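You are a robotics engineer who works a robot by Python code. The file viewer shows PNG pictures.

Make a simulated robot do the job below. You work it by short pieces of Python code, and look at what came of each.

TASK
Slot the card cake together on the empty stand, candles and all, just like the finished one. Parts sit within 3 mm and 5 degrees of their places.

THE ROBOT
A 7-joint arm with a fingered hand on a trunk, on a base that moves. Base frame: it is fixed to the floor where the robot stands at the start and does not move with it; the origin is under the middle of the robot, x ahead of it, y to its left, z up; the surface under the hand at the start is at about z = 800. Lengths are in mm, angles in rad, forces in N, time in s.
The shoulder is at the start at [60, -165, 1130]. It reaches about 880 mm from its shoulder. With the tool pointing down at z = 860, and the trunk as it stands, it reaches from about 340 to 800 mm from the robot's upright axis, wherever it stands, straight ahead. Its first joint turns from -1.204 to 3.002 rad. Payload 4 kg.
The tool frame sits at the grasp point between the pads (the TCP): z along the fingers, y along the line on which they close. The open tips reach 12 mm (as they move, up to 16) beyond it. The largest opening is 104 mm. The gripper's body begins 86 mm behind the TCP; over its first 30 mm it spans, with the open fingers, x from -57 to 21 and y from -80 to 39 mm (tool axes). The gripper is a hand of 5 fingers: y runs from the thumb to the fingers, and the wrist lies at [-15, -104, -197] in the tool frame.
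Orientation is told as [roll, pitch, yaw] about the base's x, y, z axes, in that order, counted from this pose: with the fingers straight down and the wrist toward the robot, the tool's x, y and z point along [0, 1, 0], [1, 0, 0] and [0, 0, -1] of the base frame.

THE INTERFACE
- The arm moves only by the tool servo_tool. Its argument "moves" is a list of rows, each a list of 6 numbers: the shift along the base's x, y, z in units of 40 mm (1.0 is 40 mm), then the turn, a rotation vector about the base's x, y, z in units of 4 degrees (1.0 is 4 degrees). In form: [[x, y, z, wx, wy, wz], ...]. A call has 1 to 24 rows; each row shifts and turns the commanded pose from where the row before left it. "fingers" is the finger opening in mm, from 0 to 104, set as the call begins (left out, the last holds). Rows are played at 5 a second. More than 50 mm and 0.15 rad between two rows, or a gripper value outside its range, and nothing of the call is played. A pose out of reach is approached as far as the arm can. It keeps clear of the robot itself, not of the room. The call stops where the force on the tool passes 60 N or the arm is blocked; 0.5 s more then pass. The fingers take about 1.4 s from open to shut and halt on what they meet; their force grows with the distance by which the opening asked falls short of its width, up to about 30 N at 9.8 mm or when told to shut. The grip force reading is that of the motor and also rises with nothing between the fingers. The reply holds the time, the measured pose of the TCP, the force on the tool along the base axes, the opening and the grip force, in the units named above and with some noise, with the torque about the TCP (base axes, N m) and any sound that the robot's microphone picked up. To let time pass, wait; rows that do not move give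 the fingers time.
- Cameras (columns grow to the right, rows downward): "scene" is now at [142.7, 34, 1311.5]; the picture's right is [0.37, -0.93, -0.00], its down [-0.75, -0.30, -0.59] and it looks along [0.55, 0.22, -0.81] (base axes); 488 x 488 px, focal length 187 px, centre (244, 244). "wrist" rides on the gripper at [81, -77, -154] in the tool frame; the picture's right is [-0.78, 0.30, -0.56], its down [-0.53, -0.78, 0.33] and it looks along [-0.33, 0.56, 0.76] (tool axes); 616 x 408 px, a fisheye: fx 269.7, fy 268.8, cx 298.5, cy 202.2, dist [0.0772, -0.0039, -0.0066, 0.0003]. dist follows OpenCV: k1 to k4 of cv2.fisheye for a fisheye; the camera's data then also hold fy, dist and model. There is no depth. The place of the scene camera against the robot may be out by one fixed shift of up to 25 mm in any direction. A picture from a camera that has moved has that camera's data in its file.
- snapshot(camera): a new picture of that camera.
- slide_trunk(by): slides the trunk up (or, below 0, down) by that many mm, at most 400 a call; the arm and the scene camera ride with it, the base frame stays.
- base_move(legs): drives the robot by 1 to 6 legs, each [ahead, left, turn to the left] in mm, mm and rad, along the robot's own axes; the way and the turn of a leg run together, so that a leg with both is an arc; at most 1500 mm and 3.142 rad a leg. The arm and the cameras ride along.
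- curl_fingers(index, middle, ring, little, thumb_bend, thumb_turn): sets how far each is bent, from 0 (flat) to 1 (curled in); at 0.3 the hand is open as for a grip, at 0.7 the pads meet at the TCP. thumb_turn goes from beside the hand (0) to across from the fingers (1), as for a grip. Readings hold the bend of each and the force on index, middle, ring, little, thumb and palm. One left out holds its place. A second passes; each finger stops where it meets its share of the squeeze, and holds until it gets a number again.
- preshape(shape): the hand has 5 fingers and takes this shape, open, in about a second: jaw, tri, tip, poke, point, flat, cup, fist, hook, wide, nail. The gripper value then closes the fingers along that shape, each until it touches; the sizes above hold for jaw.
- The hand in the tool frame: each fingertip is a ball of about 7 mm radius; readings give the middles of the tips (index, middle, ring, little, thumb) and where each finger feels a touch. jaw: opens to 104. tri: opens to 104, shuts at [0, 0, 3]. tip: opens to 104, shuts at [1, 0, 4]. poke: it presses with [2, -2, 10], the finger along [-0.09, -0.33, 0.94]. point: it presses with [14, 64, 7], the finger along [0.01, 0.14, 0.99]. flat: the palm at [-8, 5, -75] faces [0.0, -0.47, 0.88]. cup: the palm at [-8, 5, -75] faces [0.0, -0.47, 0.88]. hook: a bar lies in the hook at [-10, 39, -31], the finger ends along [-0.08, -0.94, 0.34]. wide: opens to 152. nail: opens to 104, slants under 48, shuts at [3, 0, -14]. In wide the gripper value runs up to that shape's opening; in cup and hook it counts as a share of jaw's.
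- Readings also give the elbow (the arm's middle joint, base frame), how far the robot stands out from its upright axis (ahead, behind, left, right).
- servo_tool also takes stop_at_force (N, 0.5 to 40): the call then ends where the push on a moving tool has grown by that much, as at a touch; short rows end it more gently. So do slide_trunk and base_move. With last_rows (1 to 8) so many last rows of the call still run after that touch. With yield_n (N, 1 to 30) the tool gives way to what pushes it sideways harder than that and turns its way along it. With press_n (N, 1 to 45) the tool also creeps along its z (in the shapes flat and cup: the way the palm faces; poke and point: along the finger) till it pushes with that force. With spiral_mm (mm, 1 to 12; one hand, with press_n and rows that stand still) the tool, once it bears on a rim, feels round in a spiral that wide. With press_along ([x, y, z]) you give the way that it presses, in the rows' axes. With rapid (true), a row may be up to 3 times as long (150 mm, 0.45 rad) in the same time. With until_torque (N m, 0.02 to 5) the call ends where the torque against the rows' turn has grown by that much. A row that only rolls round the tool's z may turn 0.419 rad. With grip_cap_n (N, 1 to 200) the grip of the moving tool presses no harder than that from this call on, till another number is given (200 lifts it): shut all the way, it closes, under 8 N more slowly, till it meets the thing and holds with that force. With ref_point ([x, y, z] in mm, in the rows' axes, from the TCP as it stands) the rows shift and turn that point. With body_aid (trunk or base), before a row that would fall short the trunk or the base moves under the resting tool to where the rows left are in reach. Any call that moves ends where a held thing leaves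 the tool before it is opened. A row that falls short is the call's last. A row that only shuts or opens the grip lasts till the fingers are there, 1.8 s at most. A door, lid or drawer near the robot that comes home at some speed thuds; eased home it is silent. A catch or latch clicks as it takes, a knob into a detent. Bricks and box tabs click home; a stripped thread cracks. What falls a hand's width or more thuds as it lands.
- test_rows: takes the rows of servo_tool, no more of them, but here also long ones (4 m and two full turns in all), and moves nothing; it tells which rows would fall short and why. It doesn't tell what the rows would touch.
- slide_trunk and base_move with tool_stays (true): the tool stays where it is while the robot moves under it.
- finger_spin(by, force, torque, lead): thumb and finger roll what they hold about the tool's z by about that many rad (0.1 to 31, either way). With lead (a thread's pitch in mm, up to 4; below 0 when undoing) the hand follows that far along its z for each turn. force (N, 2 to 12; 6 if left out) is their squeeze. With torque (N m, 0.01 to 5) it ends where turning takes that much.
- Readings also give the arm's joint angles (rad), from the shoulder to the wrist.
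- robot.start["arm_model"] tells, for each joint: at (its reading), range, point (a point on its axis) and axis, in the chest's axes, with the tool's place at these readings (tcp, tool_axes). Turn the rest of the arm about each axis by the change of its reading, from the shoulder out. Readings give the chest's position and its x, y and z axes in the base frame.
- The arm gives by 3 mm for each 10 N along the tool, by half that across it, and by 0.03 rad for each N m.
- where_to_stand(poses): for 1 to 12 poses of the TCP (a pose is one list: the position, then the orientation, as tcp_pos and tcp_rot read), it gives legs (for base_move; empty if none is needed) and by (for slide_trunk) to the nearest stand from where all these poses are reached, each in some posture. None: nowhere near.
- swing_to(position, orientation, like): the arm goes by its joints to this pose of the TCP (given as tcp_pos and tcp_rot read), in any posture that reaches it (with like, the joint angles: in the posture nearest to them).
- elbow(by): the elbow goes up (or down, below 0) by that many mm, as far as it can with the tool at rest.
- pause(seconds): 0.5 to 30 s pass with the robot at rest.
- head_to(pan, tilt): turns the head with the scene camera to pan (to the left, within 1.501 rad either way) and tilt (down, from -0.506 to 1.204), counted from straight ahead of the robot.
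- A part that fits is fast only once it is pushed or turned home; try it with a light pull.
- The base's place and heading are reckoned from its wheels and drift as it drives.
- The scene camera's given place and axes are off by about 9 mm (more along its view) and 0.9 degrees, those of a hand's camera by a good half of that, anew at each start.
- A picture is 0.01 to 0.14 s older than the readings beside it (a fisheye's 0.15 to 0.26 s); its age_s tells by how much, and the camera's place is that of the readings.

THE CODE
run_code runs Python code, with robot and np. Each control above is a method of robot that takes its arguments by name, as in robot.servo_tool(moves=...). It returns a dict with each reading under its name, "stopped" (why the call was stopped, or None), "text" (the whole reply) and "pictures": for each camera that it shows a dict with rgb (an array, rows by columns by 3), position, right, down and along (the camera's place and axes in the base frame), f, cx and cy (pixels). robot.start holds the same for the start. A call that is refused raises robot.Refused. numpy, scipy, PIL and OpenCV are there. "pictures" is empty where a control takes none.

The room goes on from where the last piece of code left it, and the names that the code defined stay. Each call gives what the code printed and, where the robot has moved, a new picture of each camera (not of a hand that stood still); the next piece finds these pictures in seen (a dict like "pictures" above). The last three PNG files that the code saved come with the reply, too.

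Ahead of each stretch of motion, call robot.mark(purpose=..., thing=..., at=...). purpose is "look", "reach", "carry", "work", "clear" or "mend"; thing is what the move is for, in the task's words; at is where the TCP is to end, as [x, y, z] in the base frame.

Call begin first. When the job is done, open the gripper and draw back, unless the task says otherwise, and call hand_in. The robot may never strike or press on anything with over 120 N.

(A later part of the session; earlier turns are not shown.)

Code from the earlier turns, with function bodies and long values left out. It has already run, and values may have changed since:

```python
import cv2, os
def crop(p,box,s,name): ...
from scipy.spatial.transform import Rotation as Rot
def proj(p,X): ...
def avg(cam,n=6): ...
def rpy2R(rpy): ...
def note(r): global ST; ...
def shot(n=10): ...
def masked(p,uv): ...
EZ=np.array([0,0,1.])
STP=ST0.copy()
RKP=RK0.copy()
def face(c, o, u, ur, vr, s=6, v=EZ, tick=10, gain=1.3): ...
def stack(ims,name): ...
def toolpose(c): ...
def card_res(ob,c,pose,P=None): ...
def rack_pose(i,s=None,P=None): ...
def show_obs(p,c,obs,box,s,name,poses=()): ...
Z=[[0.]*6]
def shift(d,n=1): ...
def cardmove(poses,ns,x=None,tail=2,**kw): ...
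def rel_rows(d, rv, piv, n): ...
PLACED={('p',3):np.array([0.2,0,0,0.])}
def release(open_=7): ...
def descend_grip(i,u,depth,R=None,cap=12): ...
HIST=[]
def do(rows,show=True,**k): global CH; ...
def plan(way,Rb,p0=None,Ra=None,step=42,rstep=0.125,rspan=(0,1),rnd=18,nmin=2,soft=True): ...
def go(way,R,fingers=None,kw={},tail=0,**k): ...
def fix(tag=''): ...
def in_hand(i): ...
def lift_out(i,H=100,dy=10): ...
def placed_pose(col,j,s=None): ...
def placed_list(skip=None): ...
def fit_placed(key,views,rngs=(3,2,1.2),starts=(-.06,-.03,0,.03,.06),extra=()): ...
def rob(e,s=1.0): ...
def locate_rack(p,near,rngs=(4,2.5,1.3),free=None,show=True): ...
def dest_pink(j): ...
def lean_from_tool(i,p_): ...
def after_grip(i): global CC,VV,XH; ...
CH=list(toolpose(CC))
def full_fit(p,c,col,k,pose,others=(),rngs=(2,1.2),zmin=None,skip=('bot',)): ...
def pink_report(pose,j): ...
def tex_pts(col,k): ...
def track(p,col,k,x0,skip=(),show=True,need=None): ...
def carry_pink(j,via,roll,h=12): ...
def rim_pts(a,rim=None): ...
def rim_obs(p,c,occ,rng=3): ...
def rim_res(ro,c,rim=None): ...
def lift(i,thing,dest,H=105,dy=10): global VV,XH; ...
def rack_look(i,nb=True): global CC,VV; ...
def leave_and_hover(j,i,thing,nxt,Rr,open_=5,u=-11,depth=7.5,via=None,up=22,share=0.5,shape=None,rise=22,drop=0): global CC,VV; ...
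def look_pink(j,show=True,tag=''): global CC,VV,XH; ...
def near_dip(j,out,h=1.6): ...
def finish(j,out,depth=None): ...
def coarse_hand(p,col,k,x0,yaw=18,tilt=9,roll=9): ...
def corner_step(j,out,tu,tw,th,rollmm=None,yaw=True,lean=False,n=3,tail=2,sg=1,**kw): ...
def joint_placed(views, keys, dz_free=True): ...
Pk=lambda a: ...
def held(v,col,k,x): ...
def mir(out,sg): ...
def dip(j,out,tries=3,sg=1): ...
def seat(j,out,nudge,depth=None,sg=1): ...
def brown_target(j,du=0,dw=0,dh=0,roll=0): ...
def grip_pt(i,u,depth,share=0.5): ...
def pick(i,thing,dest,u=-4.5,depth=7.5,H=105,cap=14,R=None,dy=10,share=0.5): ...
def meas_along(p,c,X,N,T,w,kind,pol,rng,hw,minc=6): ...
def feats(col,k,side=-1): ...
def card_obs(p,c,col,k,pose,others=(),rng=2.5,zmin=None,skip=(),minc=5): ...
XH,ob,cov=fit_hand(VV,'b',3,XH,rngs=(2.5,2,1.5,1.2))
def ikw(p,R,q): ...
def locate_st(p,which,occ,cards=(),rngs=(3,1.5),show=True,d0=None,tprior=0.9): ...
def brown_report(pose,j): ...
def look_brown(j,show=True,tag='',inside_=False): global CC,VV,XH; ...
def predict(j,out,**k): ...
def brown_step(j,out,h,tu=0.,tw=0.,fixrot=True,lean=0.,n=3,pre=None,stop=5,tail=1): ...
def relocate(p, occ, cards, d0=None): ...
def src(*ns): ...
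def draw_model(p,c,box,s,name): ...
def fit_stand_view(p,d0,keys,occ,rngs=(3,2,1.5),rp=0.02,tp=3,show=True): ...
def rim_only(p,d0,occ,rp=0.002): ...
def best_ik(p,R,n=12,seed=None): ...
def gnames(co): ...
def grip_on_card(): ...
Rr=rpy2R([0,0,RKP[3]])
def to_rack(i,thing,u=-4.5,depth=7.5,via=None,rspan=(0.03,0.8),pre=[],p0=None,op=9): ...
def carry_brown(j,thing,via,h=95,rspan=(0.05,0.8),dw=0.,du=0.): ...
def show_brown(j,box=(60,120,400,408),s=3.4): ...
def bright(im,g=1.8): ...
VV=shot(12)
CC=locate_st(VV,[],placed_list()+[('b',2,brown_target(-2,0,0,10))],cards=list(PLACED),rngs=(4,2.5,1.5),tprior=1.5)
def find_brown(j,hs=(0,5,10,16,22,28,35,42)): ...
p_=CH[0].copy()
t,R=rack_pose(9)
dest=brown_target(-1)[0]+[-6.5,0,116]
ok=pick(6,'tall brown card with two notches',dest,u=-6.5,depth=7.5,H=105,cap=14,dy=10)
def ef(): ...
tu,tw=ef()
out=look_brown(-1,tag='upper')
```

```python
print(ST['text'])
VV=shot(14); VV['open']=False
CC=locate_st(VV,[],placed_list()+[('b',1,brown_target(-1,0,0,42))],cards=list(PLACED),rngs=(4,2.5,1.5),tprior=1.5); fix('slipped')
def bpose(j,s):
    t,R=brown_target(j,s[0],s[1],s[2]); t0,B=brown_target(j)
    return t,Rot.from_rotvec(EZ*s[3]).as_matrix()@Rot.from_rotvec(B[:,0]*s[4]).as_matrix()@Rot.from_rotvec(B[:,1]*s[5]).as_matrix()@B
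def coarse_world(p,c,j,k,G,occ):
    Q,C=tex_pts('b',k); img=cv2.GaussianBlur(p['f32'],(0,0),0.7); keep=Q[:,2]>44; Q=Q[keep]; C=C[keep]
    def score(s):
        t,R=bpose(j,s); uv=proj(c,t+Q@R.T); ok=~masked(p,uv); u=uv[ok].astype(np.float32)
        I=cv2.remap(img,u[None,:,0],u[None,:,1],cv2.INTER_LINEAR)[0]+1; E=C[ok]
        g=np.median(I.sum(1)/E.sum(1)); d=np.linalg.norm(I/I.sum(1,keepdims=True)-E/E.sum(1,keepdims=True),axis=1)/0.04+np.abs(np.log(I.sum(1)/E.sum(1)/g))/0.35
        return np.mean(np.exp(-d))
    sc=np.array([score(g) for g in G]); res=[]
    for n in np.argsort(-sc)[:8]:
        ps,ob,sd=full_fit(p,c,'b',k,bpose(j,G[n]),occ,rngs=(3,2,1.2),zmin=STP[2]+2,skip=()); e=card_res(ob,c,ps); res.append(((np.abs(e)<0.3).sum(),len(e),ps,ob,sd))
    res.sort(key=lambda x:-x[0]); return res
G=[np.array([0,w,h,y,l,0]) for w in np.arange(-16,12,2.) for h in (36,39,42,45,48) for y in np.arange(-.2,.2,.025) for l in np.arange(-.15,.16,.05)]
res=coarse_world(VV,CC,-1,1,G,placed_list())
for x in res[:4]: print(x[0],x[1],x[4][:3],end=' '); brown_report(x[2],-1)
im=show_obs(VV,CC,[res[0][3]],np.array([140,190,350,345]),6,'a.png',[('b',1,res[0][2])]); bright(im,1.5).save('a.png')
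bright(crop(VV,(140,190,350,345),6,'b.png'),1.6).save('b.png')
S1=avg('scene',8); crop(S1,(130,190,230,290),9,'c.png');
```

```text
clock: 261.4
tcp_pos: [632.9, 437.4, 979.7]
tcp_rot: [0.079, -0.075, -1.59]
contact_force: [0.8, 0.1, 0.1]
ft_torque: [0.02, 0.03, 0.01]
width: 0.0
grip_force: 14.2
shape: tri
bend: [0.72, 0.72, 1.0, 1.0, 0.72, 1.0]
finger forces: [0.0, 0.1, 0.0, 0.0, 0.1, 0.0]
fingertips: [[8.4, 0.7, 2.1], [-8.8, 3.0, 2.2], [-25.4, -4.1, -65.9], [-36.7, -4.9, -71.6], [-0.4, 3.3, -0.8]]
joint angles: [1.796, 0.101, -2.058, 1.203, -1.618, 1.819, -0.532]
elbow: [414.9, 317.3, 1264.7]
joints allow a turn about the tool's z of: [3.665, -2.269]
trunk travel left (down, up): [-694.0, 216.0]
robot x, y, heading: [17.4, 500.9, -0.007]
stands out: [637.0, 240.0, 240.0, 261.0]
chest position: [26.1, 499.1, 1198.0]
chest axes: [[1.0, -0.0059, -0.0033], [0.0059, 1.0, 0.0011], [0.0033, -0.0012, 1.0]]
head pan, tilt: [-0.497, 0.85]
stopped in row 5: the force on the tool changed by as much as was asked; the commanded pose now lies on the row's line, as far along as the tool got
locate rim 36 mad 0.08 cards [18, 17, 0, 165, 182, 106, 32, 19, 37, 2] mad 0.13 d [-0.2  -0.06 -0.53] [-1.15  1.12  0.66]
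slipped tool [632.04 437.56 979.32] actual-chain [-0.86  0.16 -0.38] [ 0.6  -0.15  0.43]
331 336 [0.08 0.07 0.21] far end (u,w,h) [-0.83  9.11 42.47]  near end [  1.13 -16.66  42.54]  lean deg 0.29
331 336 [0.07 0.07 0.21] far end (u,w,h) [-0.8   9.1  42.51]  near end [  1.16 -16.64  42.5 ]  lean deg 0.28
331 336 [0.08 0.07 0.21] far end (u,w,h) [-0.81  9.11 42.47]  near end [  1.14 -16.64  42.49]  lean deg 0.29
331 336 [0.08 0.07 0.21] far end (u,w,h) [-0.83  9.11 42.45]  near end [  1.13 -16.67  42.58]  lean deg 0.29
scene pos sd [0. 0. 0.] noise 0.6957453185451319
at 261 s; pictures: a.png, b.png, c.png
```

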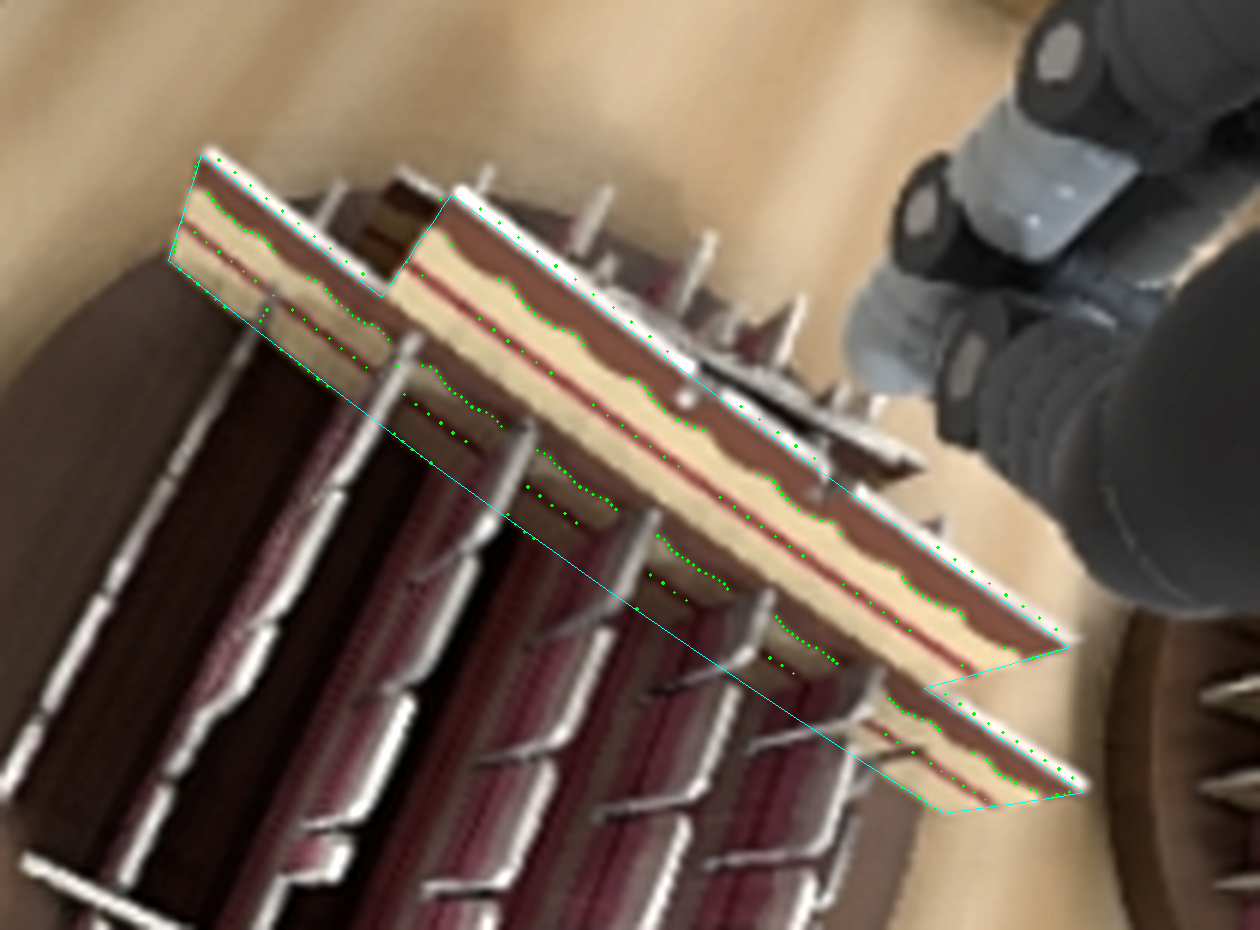

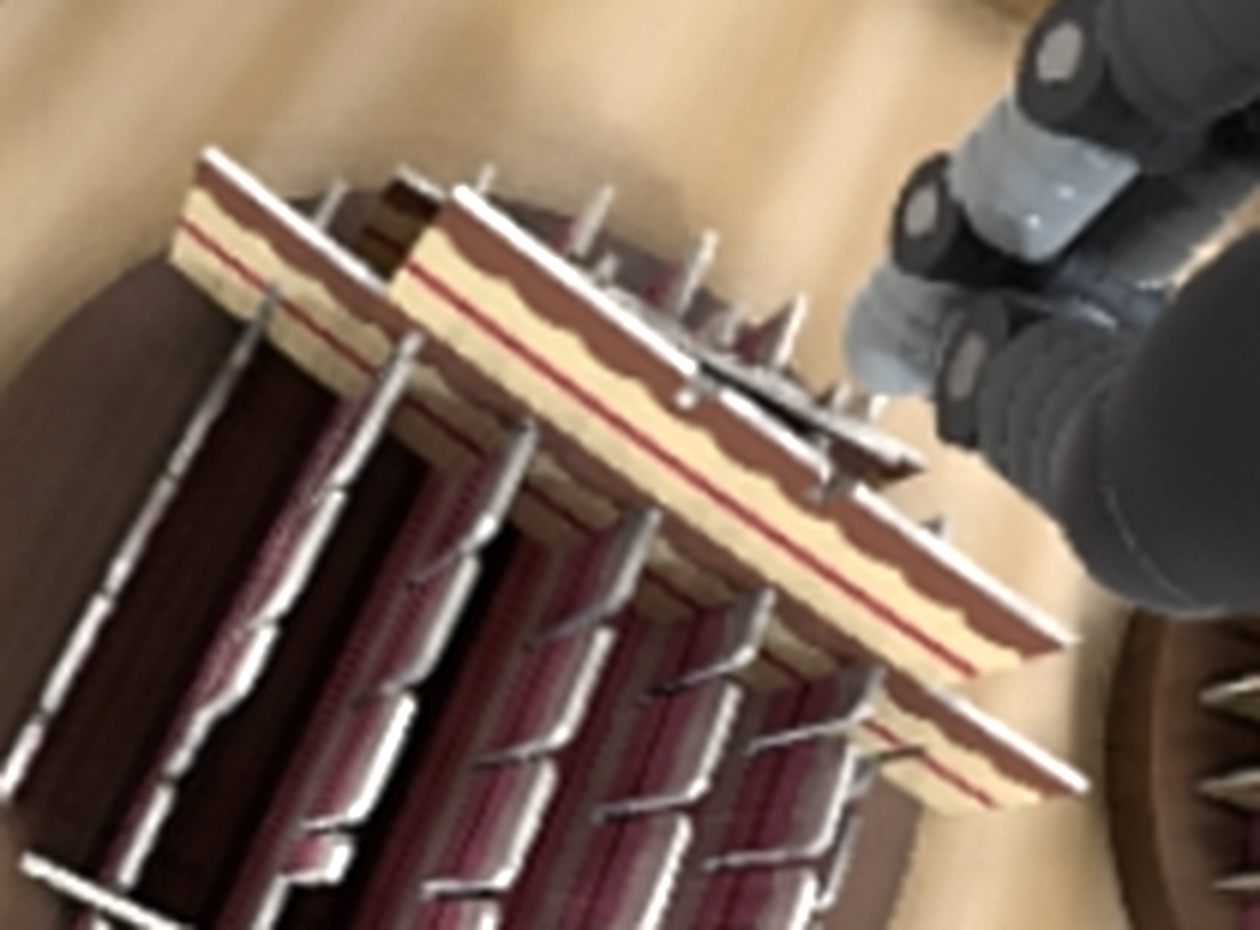

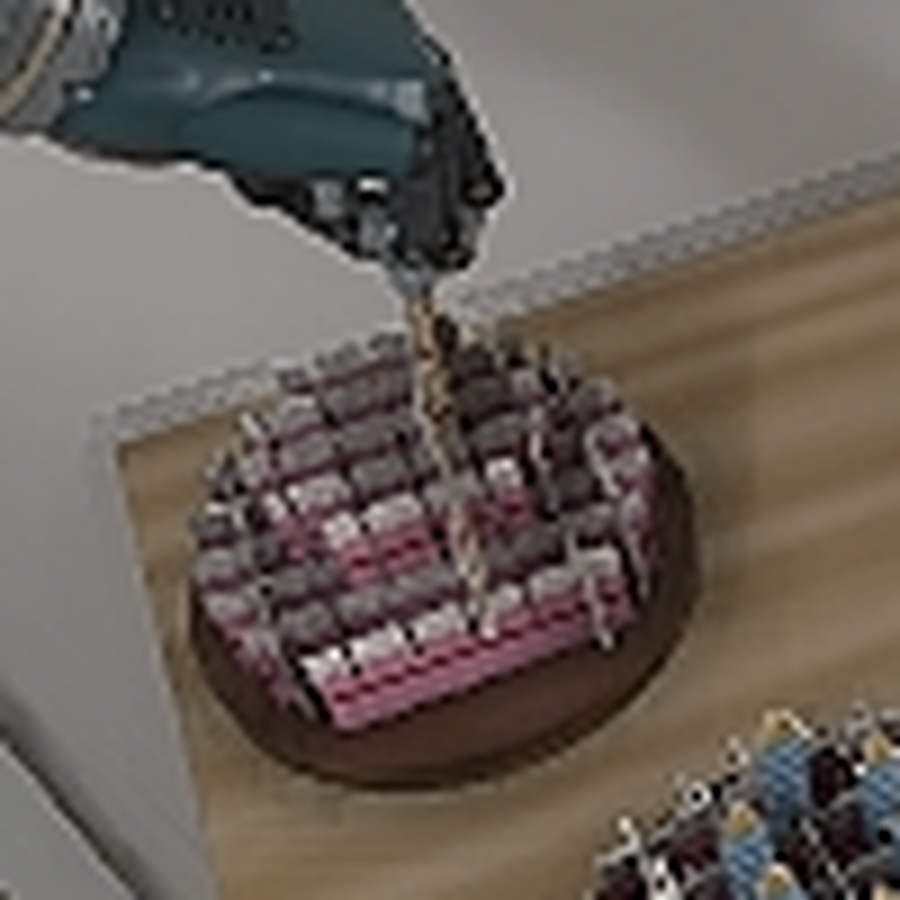

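```python
t0,B=brown_target(-1)
Rn=rpy2R([0.0,-0.03,STP[3]-np.pi/2])
pn=t0+B@[-76,0.7,86]
rows=plan([CH[0]+[-30,0,0],pn+[0,0,58],pn+[0,0,20],pn],Rn,step=26,rnd=10,rspan=(0,0.5))
print(CH[0]+np.cumsum(np.array(rows)[:,:3]*40,0)); tt=robot.test_rows(moves=rows)['text']; print(tt)
if tt.startswith('every'):
    robot.mark(purpose='mend',thing='tall brown card standing askew on the pinks',at=list(map(float,pn)))
    r=do(rows,fingers=46); print(r['fingertips'])
    VV=shot(12); VV['open']=True
    CC=locate_st(VV,[],placed_list()+[('b',1,res[0][2])],cards=list(PLACED),rngs=(4,2.5,1.5),tprior=1.5); p_,R_=fix('fork')
    for n in (0,1,4): print(n,B.T@(p_+R_@np.array(r['fingertips'][n])-t0))
    ps,ob,sd=full_fit(VV,CC,'b',1,res[0][2],placed_list(),rngs=(3,2,1.2),zmin=STP[2]+2); brown_report(ps,-1)
    im=show_obs(VV,CC,[ob],np.array([60,130,380,400]),4,'a.png',[('b',1,ps)]); bright(im,1.4).save('a.png')
```

```text
[[626.97 437.4  979.69]
 [611.56 437.41 979.29]
 [588.61 437.6  973.69]
 [568.42 437.88 961.82]
 [564.44 437.93 938.82]
 [564.42 437.93 922.21]
 [564.42 437.93 912.25]
 [564.42 437.93 907.5 ]
 [564.42 437.93 905.84]]
every row is in reach
fingertips at the last pose, as now bent (base frame): [[572.0, 437.0, 904.0], [555.0, 435.0, 904.0], [540.0, 445.0, 971.0], [528.0, 447.0, 977.0], [564.0, 434.0, 907.0]]
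t 263.7 stop None p [564.6, 438.3, 903.6] rot [0.001, -0.039, -1.602] F [-0.3, -0.2, 0.0] T [0.0, 0.02, 0.0] w 44.8 g 0.0 ff [0.1, 0.0, 0.0, 0.0, 0.0, 0.0]
[[8.8, 30.2, 3.3], [-8.3, 29.6, 3.9], [-24.8, -6.9, -56.4], [-36.5, -8.8, -62.0], [-0.6, -31.3, 3.2]]
locate rim 34 mad 0.08 cards [82, 152, 0, 17, 0, 143, 60, 0, 38, 0] mad 0.14 d [-1.13  0.64  0.22] [0.29 0.47 0.21]
fork tool [565.04 437.78 905.7 ] actual-chain [ 0.62 -0.15 -0.14] [-8.77 -1.04  4.74]
0 [-66.43  31.09  83.74]
1 [-83.53  30.6   83.09]
4 [-76.12 -30.32  81.45]
far end (u,w,h) [-0.87  9.1  42.79]  near end [  1.09 -16.64  42.73]  lean deg 0.17
at 264 s; pictures: scene, wrist, a.png
```

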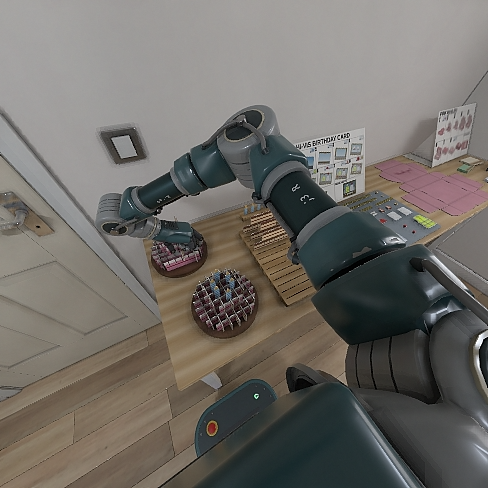

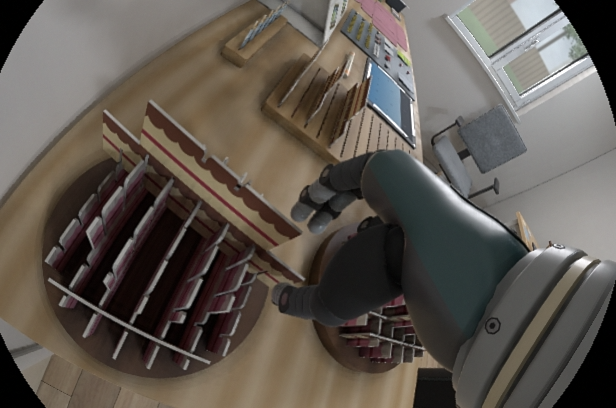

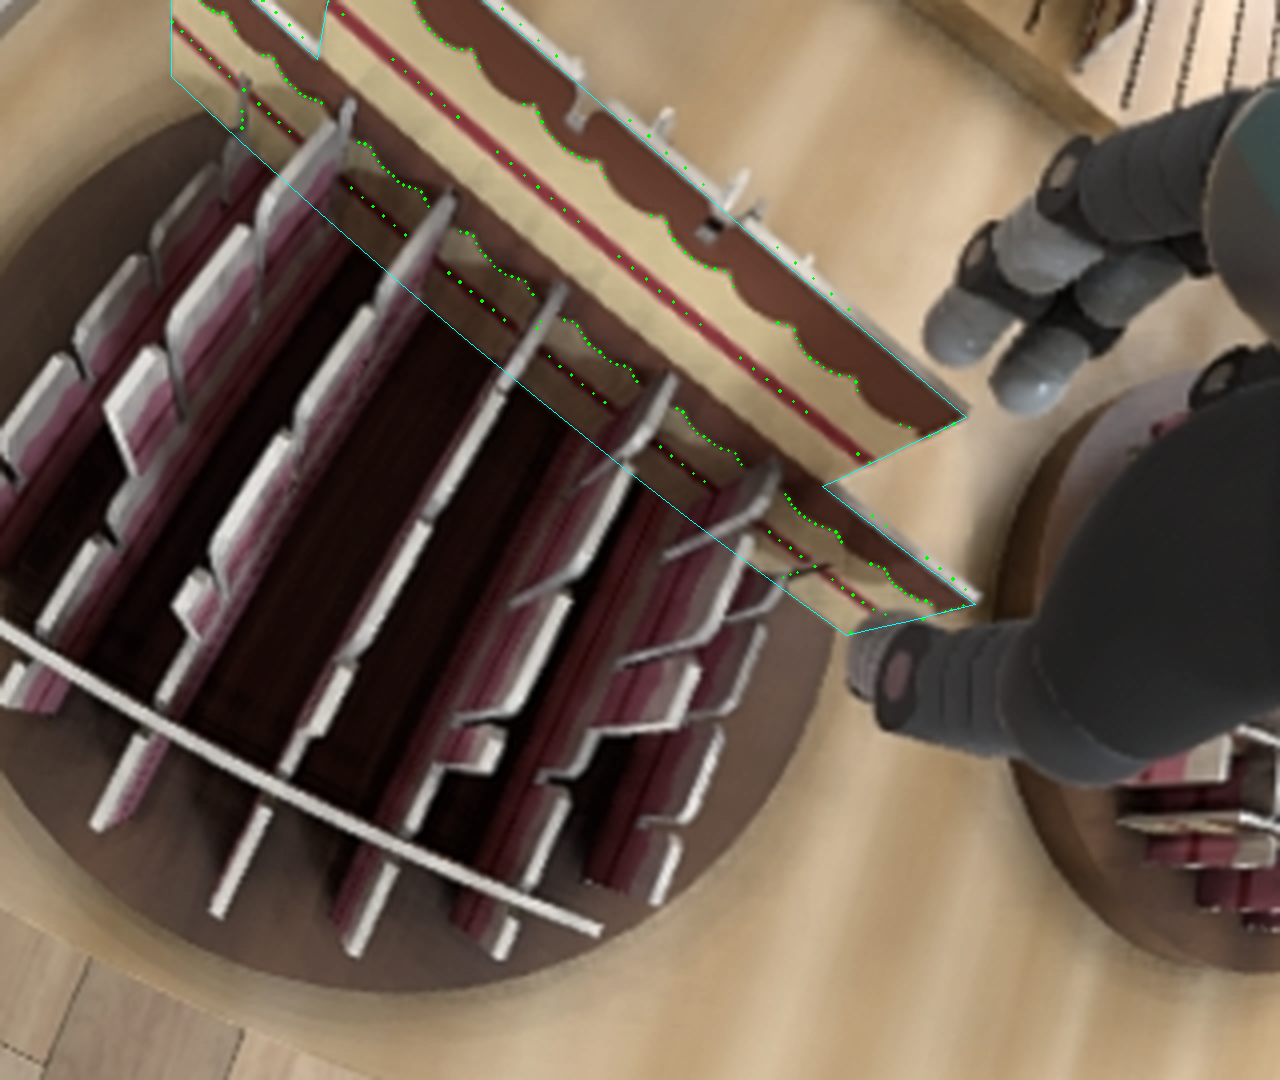

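```python
r=do(Z*4,fingers=4); print(r['fingertips'])
VV=shot(12); VV['open']=False
CC=locate_st(VV,[],placed_list()+[('b',1,brown_target(-1,0,0,20))],cards=list(PLACED),rngs=(4,2.5,1.5),tprior=1.5); p_,R_=fix('swept')
for n in (0,1,4): print(n,B.T@(p_+R_@np.array(r['fingertips'][n])-t0))
bb=find_brown(-1)
im=show_obs(VV,CC,[bb[2]],np.array([60,90,380,360]),4,'a.png',[('b',1,bb[1])]); bright(im,1.4).save('a.png')
```

```text
t 265.6 stop None p [564.5, 438.2, 903.6] rot [0.001, -0.039, -1.602] F [0.0, 0.1, 0.4] T [0.03, 0.0, 0.03] w 3.7 g 0.0 ff [0.0, 0.0, 0.0, 0.1, 0.1, 0.1]
   mean force [-0.13, 0.04, 0.19]
[[9.3, 9.0, 3.8], [-8.5, 9.1, 3.8], [-24.8, -6.9, -56.4], [-35.6, -9.3, -61.9], [0.2, -9.7, 2.7]]
locate rim 34 mad 0.12 cards [85, 157, 0, 21, 0, 159, 70, 7, 38, 44] mad 0.09 d [-1.42  0.27 -0.05] [-0.37  0.84 -0.73]
swept tool [564.32 438.01 904.67] actual-chain [-0.1   0.07 -1.18] [-8.89 -1.16  4.22]
0 [-66.76   9.73  81.39]
1 [-84.56   9.91  81.37]
4 [-75.94  -8.96  81.75]
inl 240 / 241 sd [0.07 0.06 0.18]
far end (u,w,h) [ 0.08 -0.21  0.14]  near end [ 0.08  0.67 -0.24]  lean deg 0.17
at 266 s; pictures: scene, wrist, a.png
```

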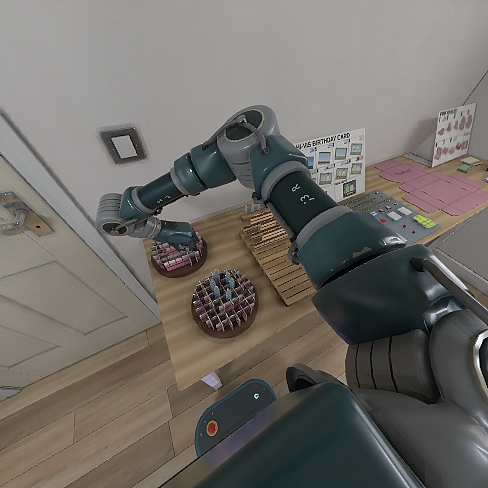

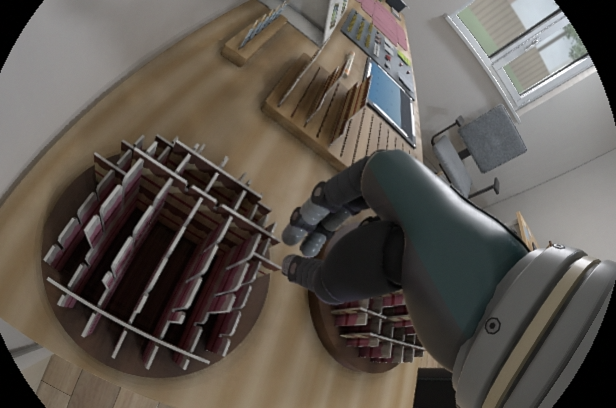

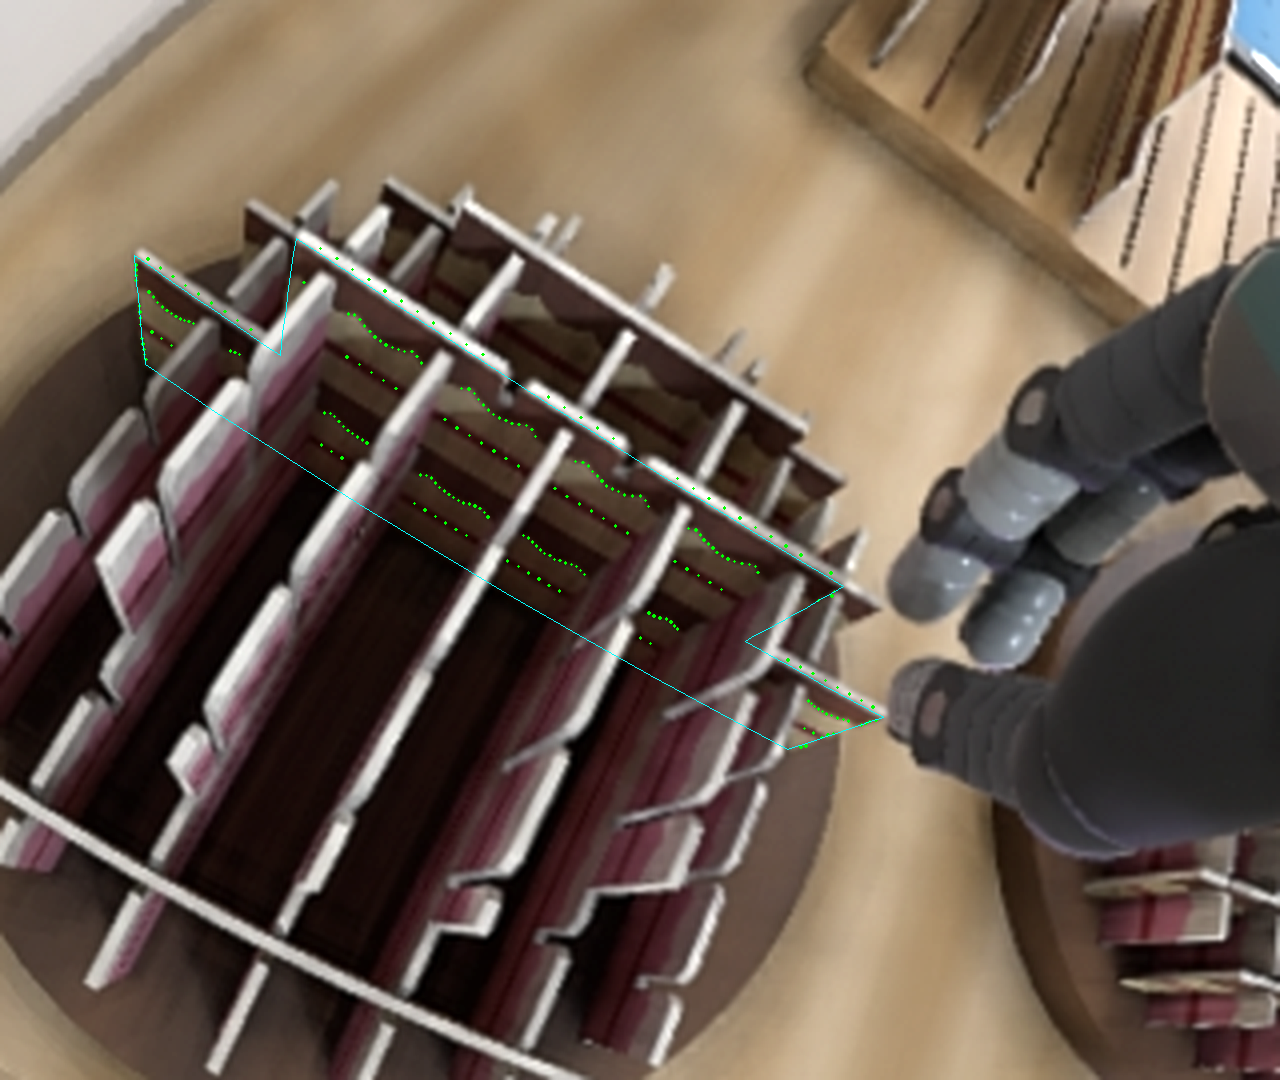

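```python
PLACED['b',-1]=np.zeros(4)
Rr0=Rr.copy(); Rr=rpy2R([0,-0.05,RKP[3]])
p_=CH[0].copy()
to_rack(9,'middle brown card',u=0,depth=9.5,via=[p_+[-2,-3,34],[555,300,955]],rspan=(0.12,0.85))
draw_model(VV,CC,(100,60,460,408),3,'a.png');
```

```text
19 every row is in reach
t 269.8 stop None p [511.5, 121.9, 912.0] rot [-0.004, -0.058, -0.045] F [0.9, 0.7, -0.3] T [0.02, -0.04, 0.03] w 8.1 g 0.1 ff [0.0, 0.0, 0.1, 0.0, 0.0, 0.0]
[1.859, 1.522, -2.175, 1.99, -2.213, 0.716, -2.323] [116.7, -2.5, 1198.9]
  card 9 282 286 [-0.05  0.01] lean 30 was 28
rack locate n 640 inl 583 grooves 67 d [1.56 0.92 1.91] [1.2  0.58 1.06] card [-0.02  0.02] [32.05  0.43] was 30.176772415938846
rack hover tool [513.4  122.89 912.01] actual-chain [0.4  0.07 0.87] [-4.26 -7.27  1.85]
at 270 s; pictures: scene, wrist, a.png
```

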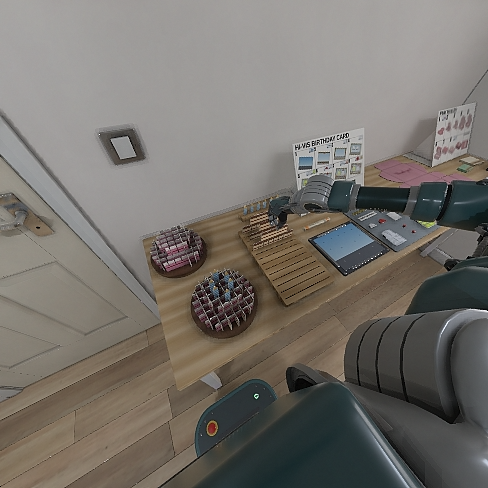

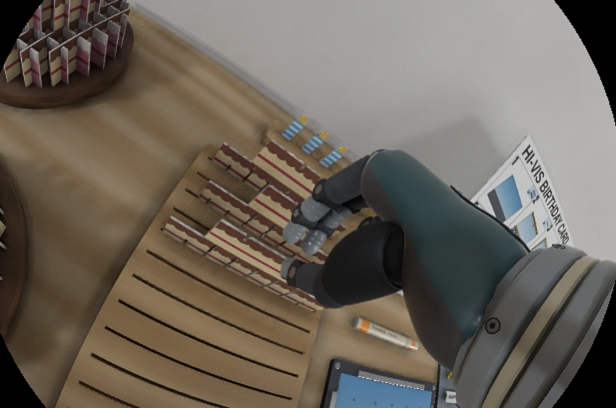

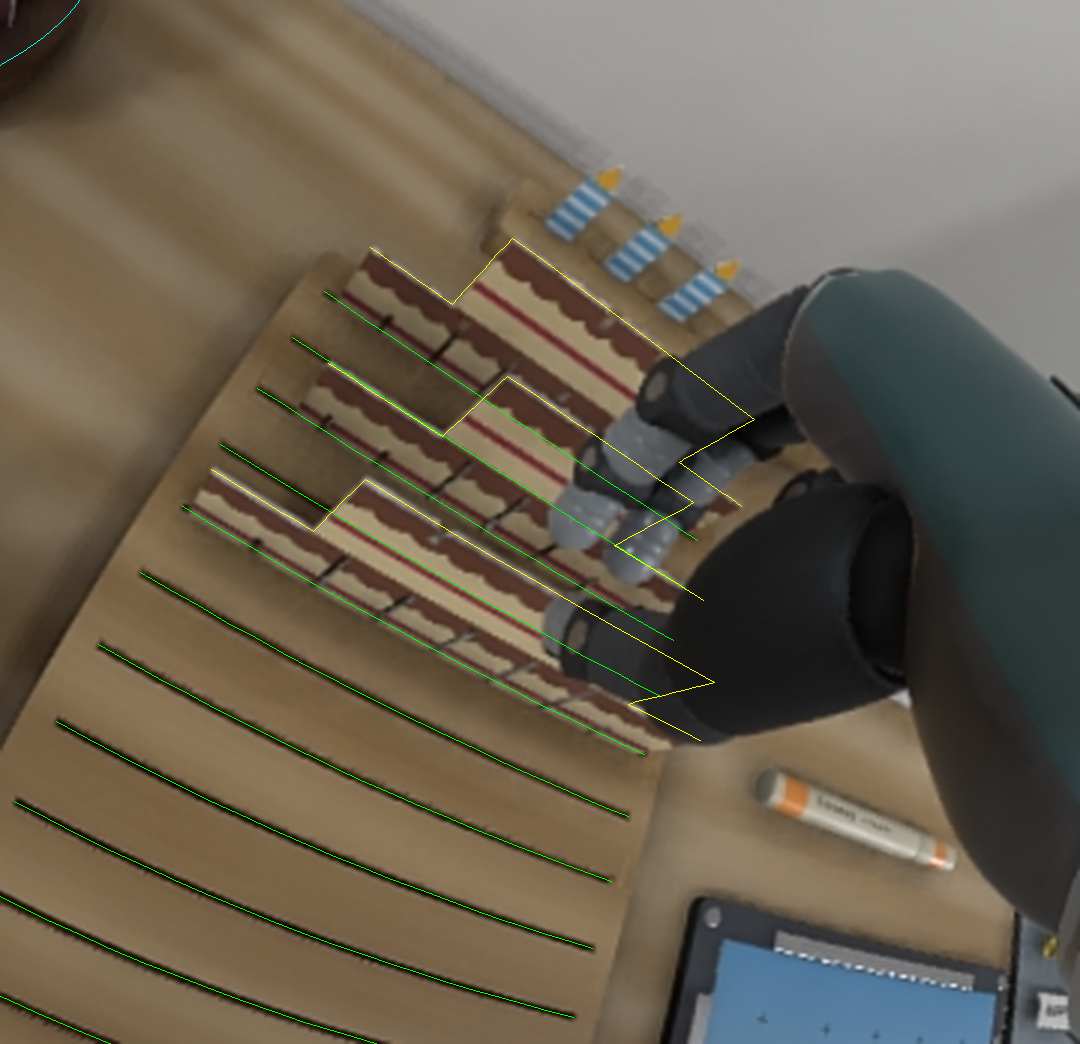

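```python
dest=brown_target(0)[0]+[0,0,116]
ok=pick(9,'middle brown card',dest,u=0,depth=9.5,H=105,cap=14,dy=10,R=Rr,share=0.1)
print(ok,XH); grip_on_card()
if ok and XH[2]<82.5:
    out=carry_brown(0,'middle brown card',[[590,270,1005]],dw=0.0)
    show_brown(0)
```

```text
t 271.2 stop None p [511.2, 123.0, 886.6] rot [-0.004, -0.057, -0.045] F [0.4, -0.1, 0.0] T [-0.01, 0.04, -0.01] w 8.1 g 0.0 ff [0.1, 0.0, 0.1, 0.1, 0.0, 0.0]
t 272.3 stop None p [511.0, 122.8, 886.6] rot [-0.006, -0.058, -0.045] F [0.2, -0.2, 0.2] T [-0.01, -0.04, -0.01] w 0.1 g 13.8 ff [6.3, 7.1, 0.0, 0.0, 13.3, 0.0]
   mean force [-0.01, 0.11, 0.0]
   tips [[9.5, 6.1, 3.9], [-8.3, 6.2, 4.3]] [0.0, -4.5, 2.5]
rack locate n 570 inl 517 grooves 66 d [2.79 2.35 1.23] [1.02 0.78 0.2 ] card [-0.21 -0.11] [ 7.12 -1.04] was -22.667074288527605
grip tool [511.11 122.68 886.7 ] actual-chain [-0.89  0.    0.54] [-2.5  -5.73  1.29]
   lean from tool -10
t 274.3 stop None p [511.8, 133.6, 990.5] rot [-0.005, -0.06, -0.042] F [0.8, 0.5, 0.5] T [-0.02, -0.02, 0.0] w 0.1 g 14.2 ff [6.6, 6.5, 0.0, 0.1, 13.4, 0.0]
hand fit t [-0.01 -5.67 78.69] deg [4.51 0.36 0.17] sd [0.08 0.06 0.19] [0.04 0.07 0.03] n 317 inl 315 mad 0.055
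True [-0.01 -5.67 78.69  0.08  0.01  0.  ]
tips in card frame: index [10.02  5.82 75.42] middle [-7.78  6.   75.15] thumb [-0.31 -4.76 75.25]
[641.69 458.54 993.74] [-0.01 -0.08 -1.6 ]
19 every row is in reach
t 278.6 stop None p [642.9, 458.5, 993.1] rot [-0.006, -0.084, -1.603] F [-1.0, 0.6, -1.2] T [0.01, -0.05, -0.02] w 0.1 g 14.1 ff [6.6, 5.9, 0.1, 0.1, 12.9, 0.0]
[1.744, 0.009, -1.979, 0.99, -1.635, 1.929, -0.674]
locate rim 19 mad 0.06 cards [17, 0, 119, 169, 130, 79, 34, 17, 38, 0, 66] mad 0.09 d [-0.33 -0.78 -0.98] [-0.73  0.96  0.44]
hover tool [641.78 458.97 994.07] act-chain [0.09 0.43 0.33] in hand deg [ 4.32 -1.19 -0.08] z 79.0 n 320 inl 0.99 sdz 0.20
far end (u,w,h) [-1.95 -0.17 92.58]  near end [-1.89  0.17 97.39]  lean deg -0.63
at 279 s; pictures: scene, wrist, a.png, b.png
```

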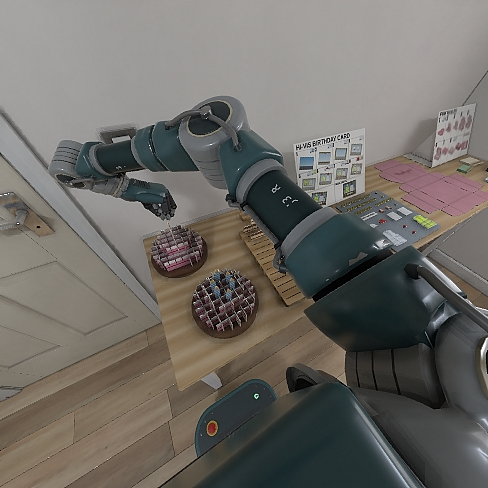

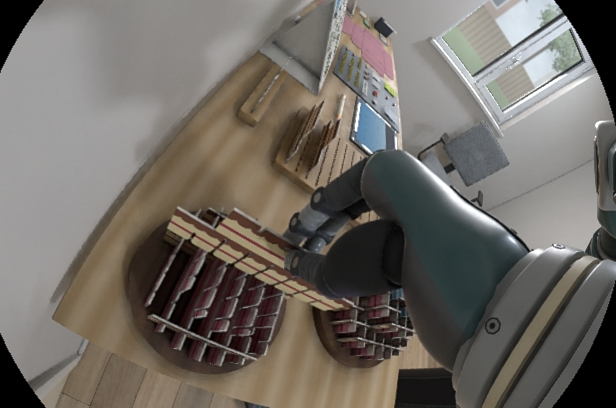

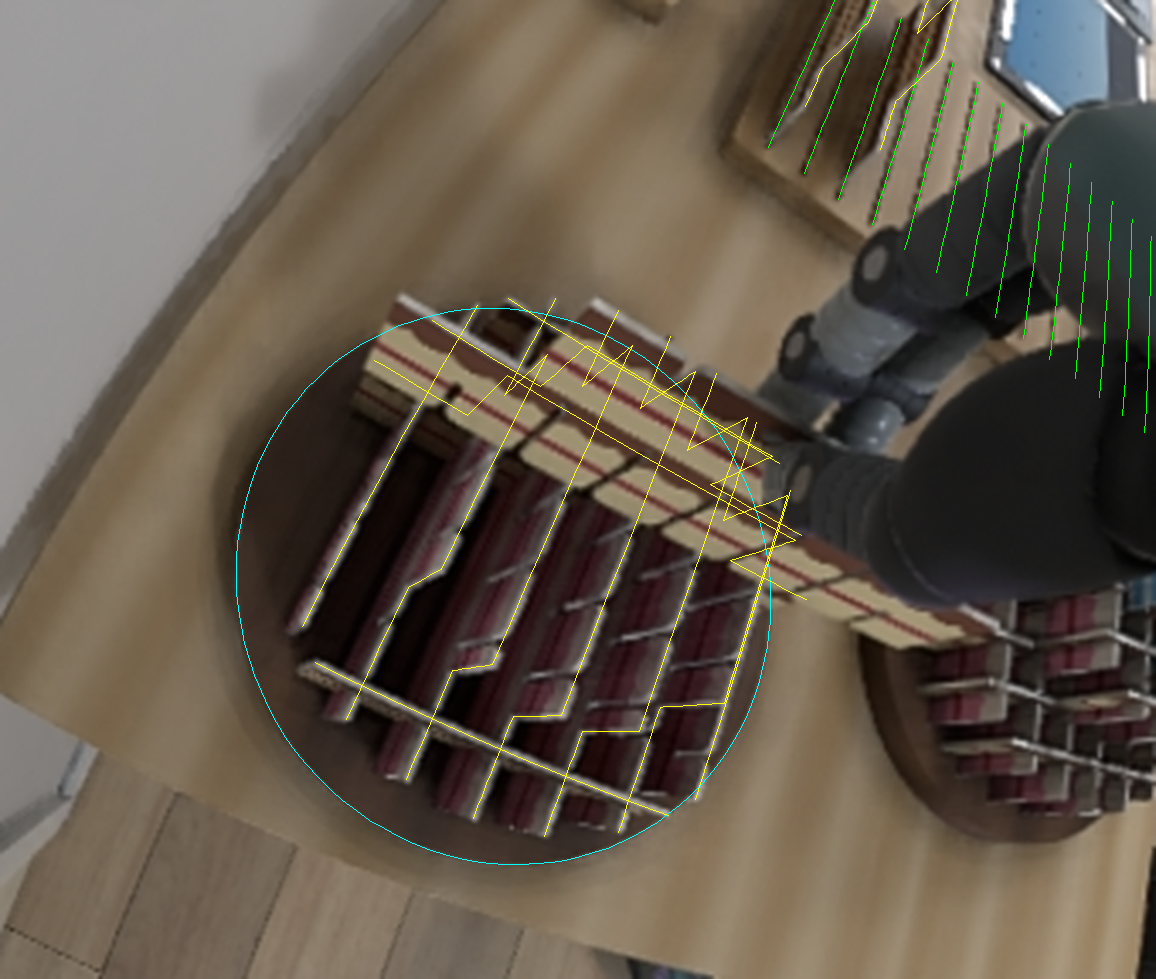

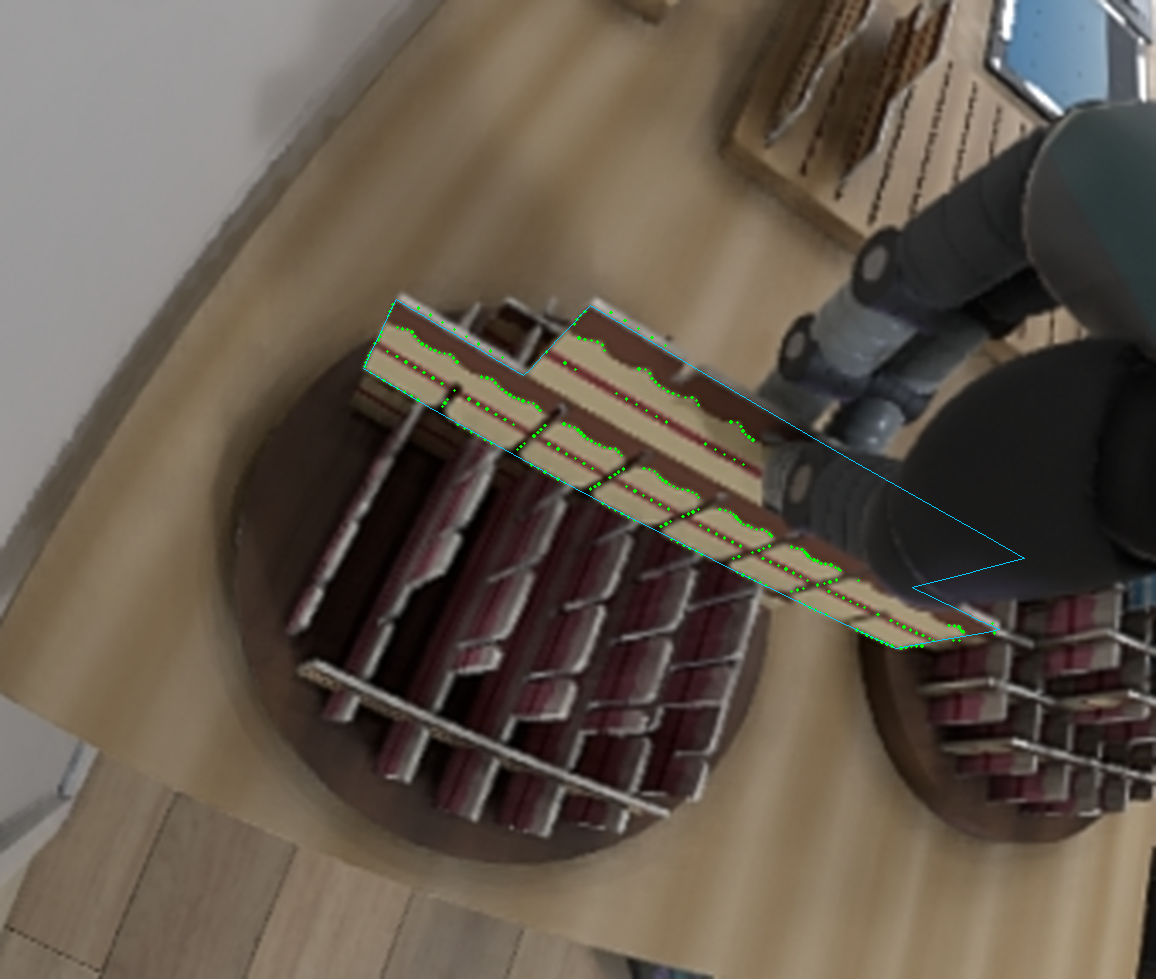

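```python
tu,tw=ef(); print(tu,tw)
r=brown_step(0,out,51,tu=tu,tw=tw,lean=1.0,n=2,pre=91,stop=2.5,tail=1)
if min(r['finger forces'][4],r['finger forces'][0]+r['finger forces'][1])>5:
    out=look_brown(0,tag='upper'); show_brown(0)
else:
    VV=shot(12); bright(crop(VV,(100,150,400,380),4,'a.png'),1.5).save('a.png'); print(r['fingertips'])
```

```text
-0.01519337337269211 -0.029839800781902175
t 281.6 stop stopped in row 9: the force on the tool changed by as much as was asked; the commanded pose now lies on the row's line, as far along as the tool got p [641.9, 456.2, 953.3] rot [0.017, -0.079, -1.604] F [1.8, -0.3, 3.0] T [-0.03, 0.05, 0.08] w 0.1 g 14.3 ff [0.1, 0.0, 0.1, 0.0, 0.0, 0.0]
[[8.5, 8.7, 4.5], [-9.8, 4.8, 3.5], [-25.6, -3.7, -64.6], [-36.4, -5.1, -71.0], [2.6, 2.1, -0.5]]
at 282 s; pictures: scene, wrist, a.png
```

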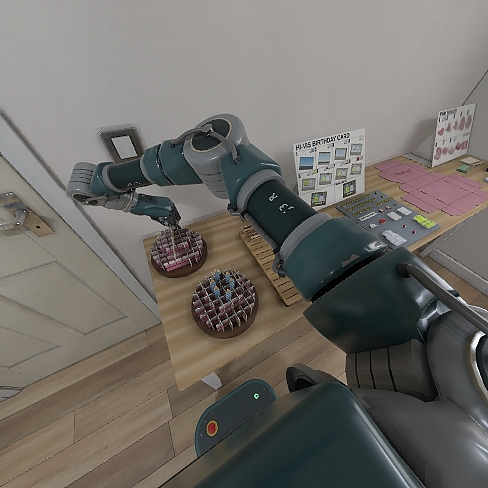

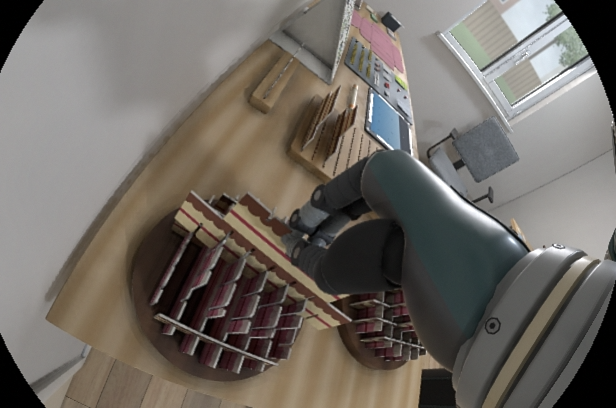

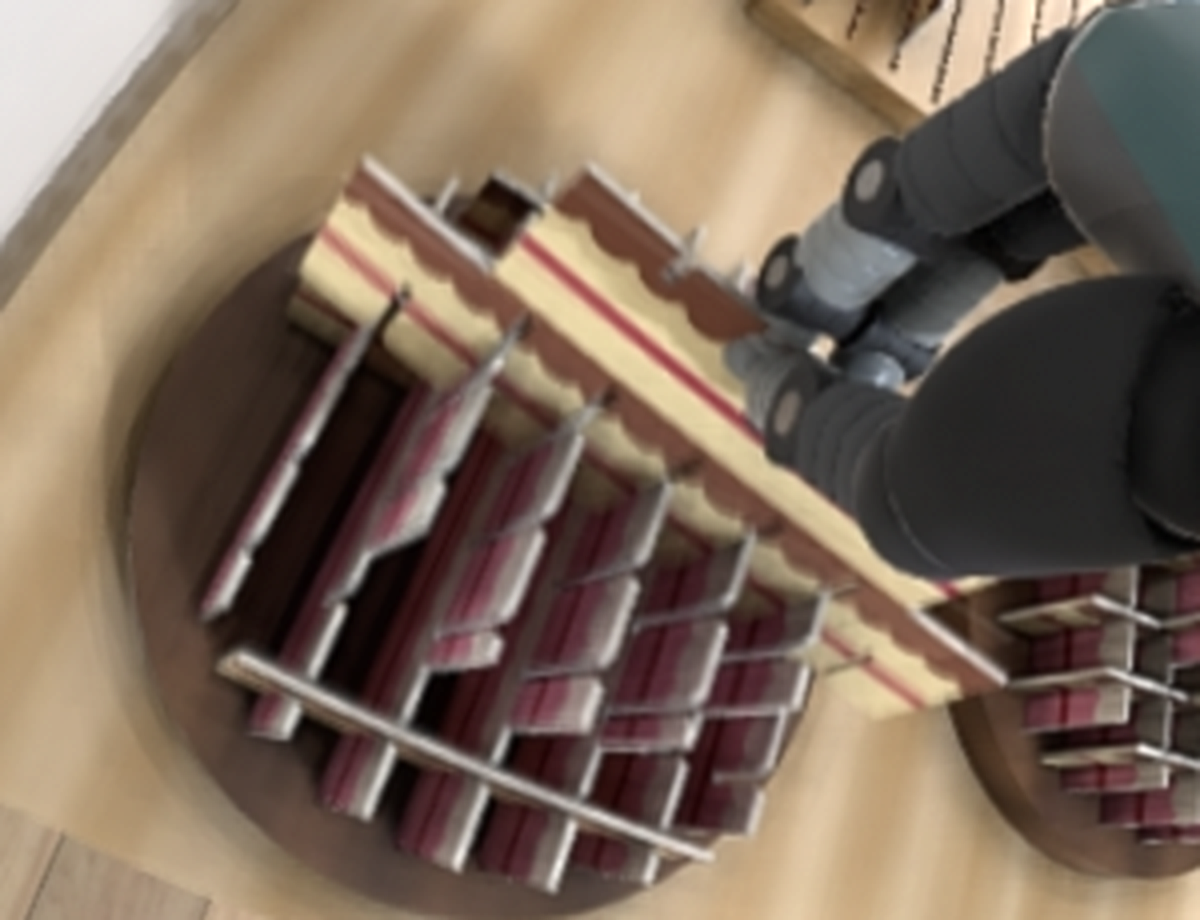

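```python
CC=locate_st(VV,[],placed_list()+[('b',0,brown_target(0,0,0,50))],cards=list(PLACED),rngs=(4,2.5,1.5),tprior=1.5); fix('twisted')
G=[np.array([0,w,h,y,l,0]) for w in np.arange(-16,8,2.) for h in (46,50,54,58,62) for y in np.arange(-.2,.1,.025) for l in np.arange(-.2,.16,.05)]
res=coarse_world(VV,CC,0,0,G,placed_list())
for x in res[:3]: print(x[0],x[1],x[4][:3],end=' '); brown_report(x[2],0)
p_,R_=toolpose(CC); t,R=res[0][2]
for n in (0,1,4): print(n,R.T@(p_+R_@np.array(ST['fingertips'][n])-t))
```

```text
locate rim 10 mad 0.13 cards [15, 0, 118, 136, 88, 60, 34, 23, 37, 21, 0] mad 0.13 d [-0.2   2.45  0.86] [-0.86  0.09  0.13]
twisted tool [641.13 457.31 951.2 ] actual-chain [-0.77  1.11 -2.1 ] [0.71 3.59 2.84]
249 277 [0.06 0.07 0.18] far end (u,w,h) [-1.57 11.82 54.08]  near end [  1.44 -20.56  54.83]  lean deg 6.81
247 277 [0.06 0.07 0.18] far end (u,w,h) [-1.59 11.85 54.  ]  near end [  1.42 -20.56  54.81]  lean deg 6.83
246 275 [0.06 0.07 0.18] far end (u,w,h) [-1.57 11.8  54.12]  near end [  1.43 -20.57  54.87]  lean deg 6.80
0 [10.8   3.34 74.2 ]
1 [-7.93  2.87 74.51]
4 [ 3.61 -2.86 77.84]
at 282 s; pictures: none, as the robot has not moved
```

```python
t0,B=brown_target(0)
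robot.mark(purpose='mend',thing='middle brown card, twisted on the pinks',at=list(map(float,CH[0]+[0,0.5,-12])))
r=do(Z+shift([0.3,0.5,-5])+shift([0,0,-7])+Z*2,fingers=15); print(r['fingertips'])
VV=shot(12); VV['open']=True
CC=locate_st(VV,[],placed_list()+[('b',0,brown_target(0,0,0,42))],cards=list(PLACED),rngs=(4,2.5,1.5),tprior=1.5); p_,R_=fix('loose')
for n in (0,1,4): print(n,B.T@(p_+R_@np.array(r['fingertips'][n])-t0))
G=[np.array([0,w,h,y,l,0]) for w in np.arange(-12,12,2.) for h in (42.5,) for y in np.arange(-.25,.1,.025) for l in np.arange(-.2,.21,.05)]+[np.array([0,0,h,0,0,0]) for h in (0,10,22)]
res=coarse_world(VV,CC,0,0,G,placed_list())
for x in res[:2]: print(x[0],x[1],x[4][:3],end=' '); brown_report(x[2],0)
im=show_obs(VV,CC,[res[0][3]],np.array([100,150,400,380]),4,'a.png',[('b',0,res[0][2])]); bright(im,1.4).save('a.png')
```

```text
t 283.6 stop None p [642.4, 458.8, 939.5] rot [0.017, -0.077, -1.606] F [0.7, -0.7, 0.3] T [0.04, -0.03, 0.01] w 16.7 g 0.2 ff [0.0, 0.1, 0.1, 0.1, 0.1, 0.1]
   mean force [-0.09, -0.53, -0.59]
[[7.8, 13.8, 3.6], [-8.8, 15.4, 3.7], [-24.5, -7.1, -55.4], [-36.7, -8.0, -62.2], [-0.2, -15.4, 3.1]]
locate rim 10 mad 0.16 cards [18, 0, 134, 138, 68, 19, 12, 25, 37, 87, 0] mad 0.09 d [-0.21  0.04  2.04] [ 0.22  1.23 -2.03]
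loose tool [640.75 458.79 937.52] actual-chain [-1.45  2.09 -3.78] [3.47 1.38 1.29]
0 [  7.47  13.25 115.25]
1 [ -9.13  14.91 115.02]
4 [ -0.61 -15.88 113.42]
207 212 [0.06 0.18 0.43] far end (u,w,h) [ 0.09  1.86 42.33]  near end [ 0.43 -9.05 42.28]  lean deg 0.45
207 212 [0.06 0.18 0.43] far end (u,w,h) [ 0.1   1.86 42.33]  near end [ 0.44 -9.02 42.22]  lean deg 0.45
at 284 s; pictures: scene, wrist, a.png
```

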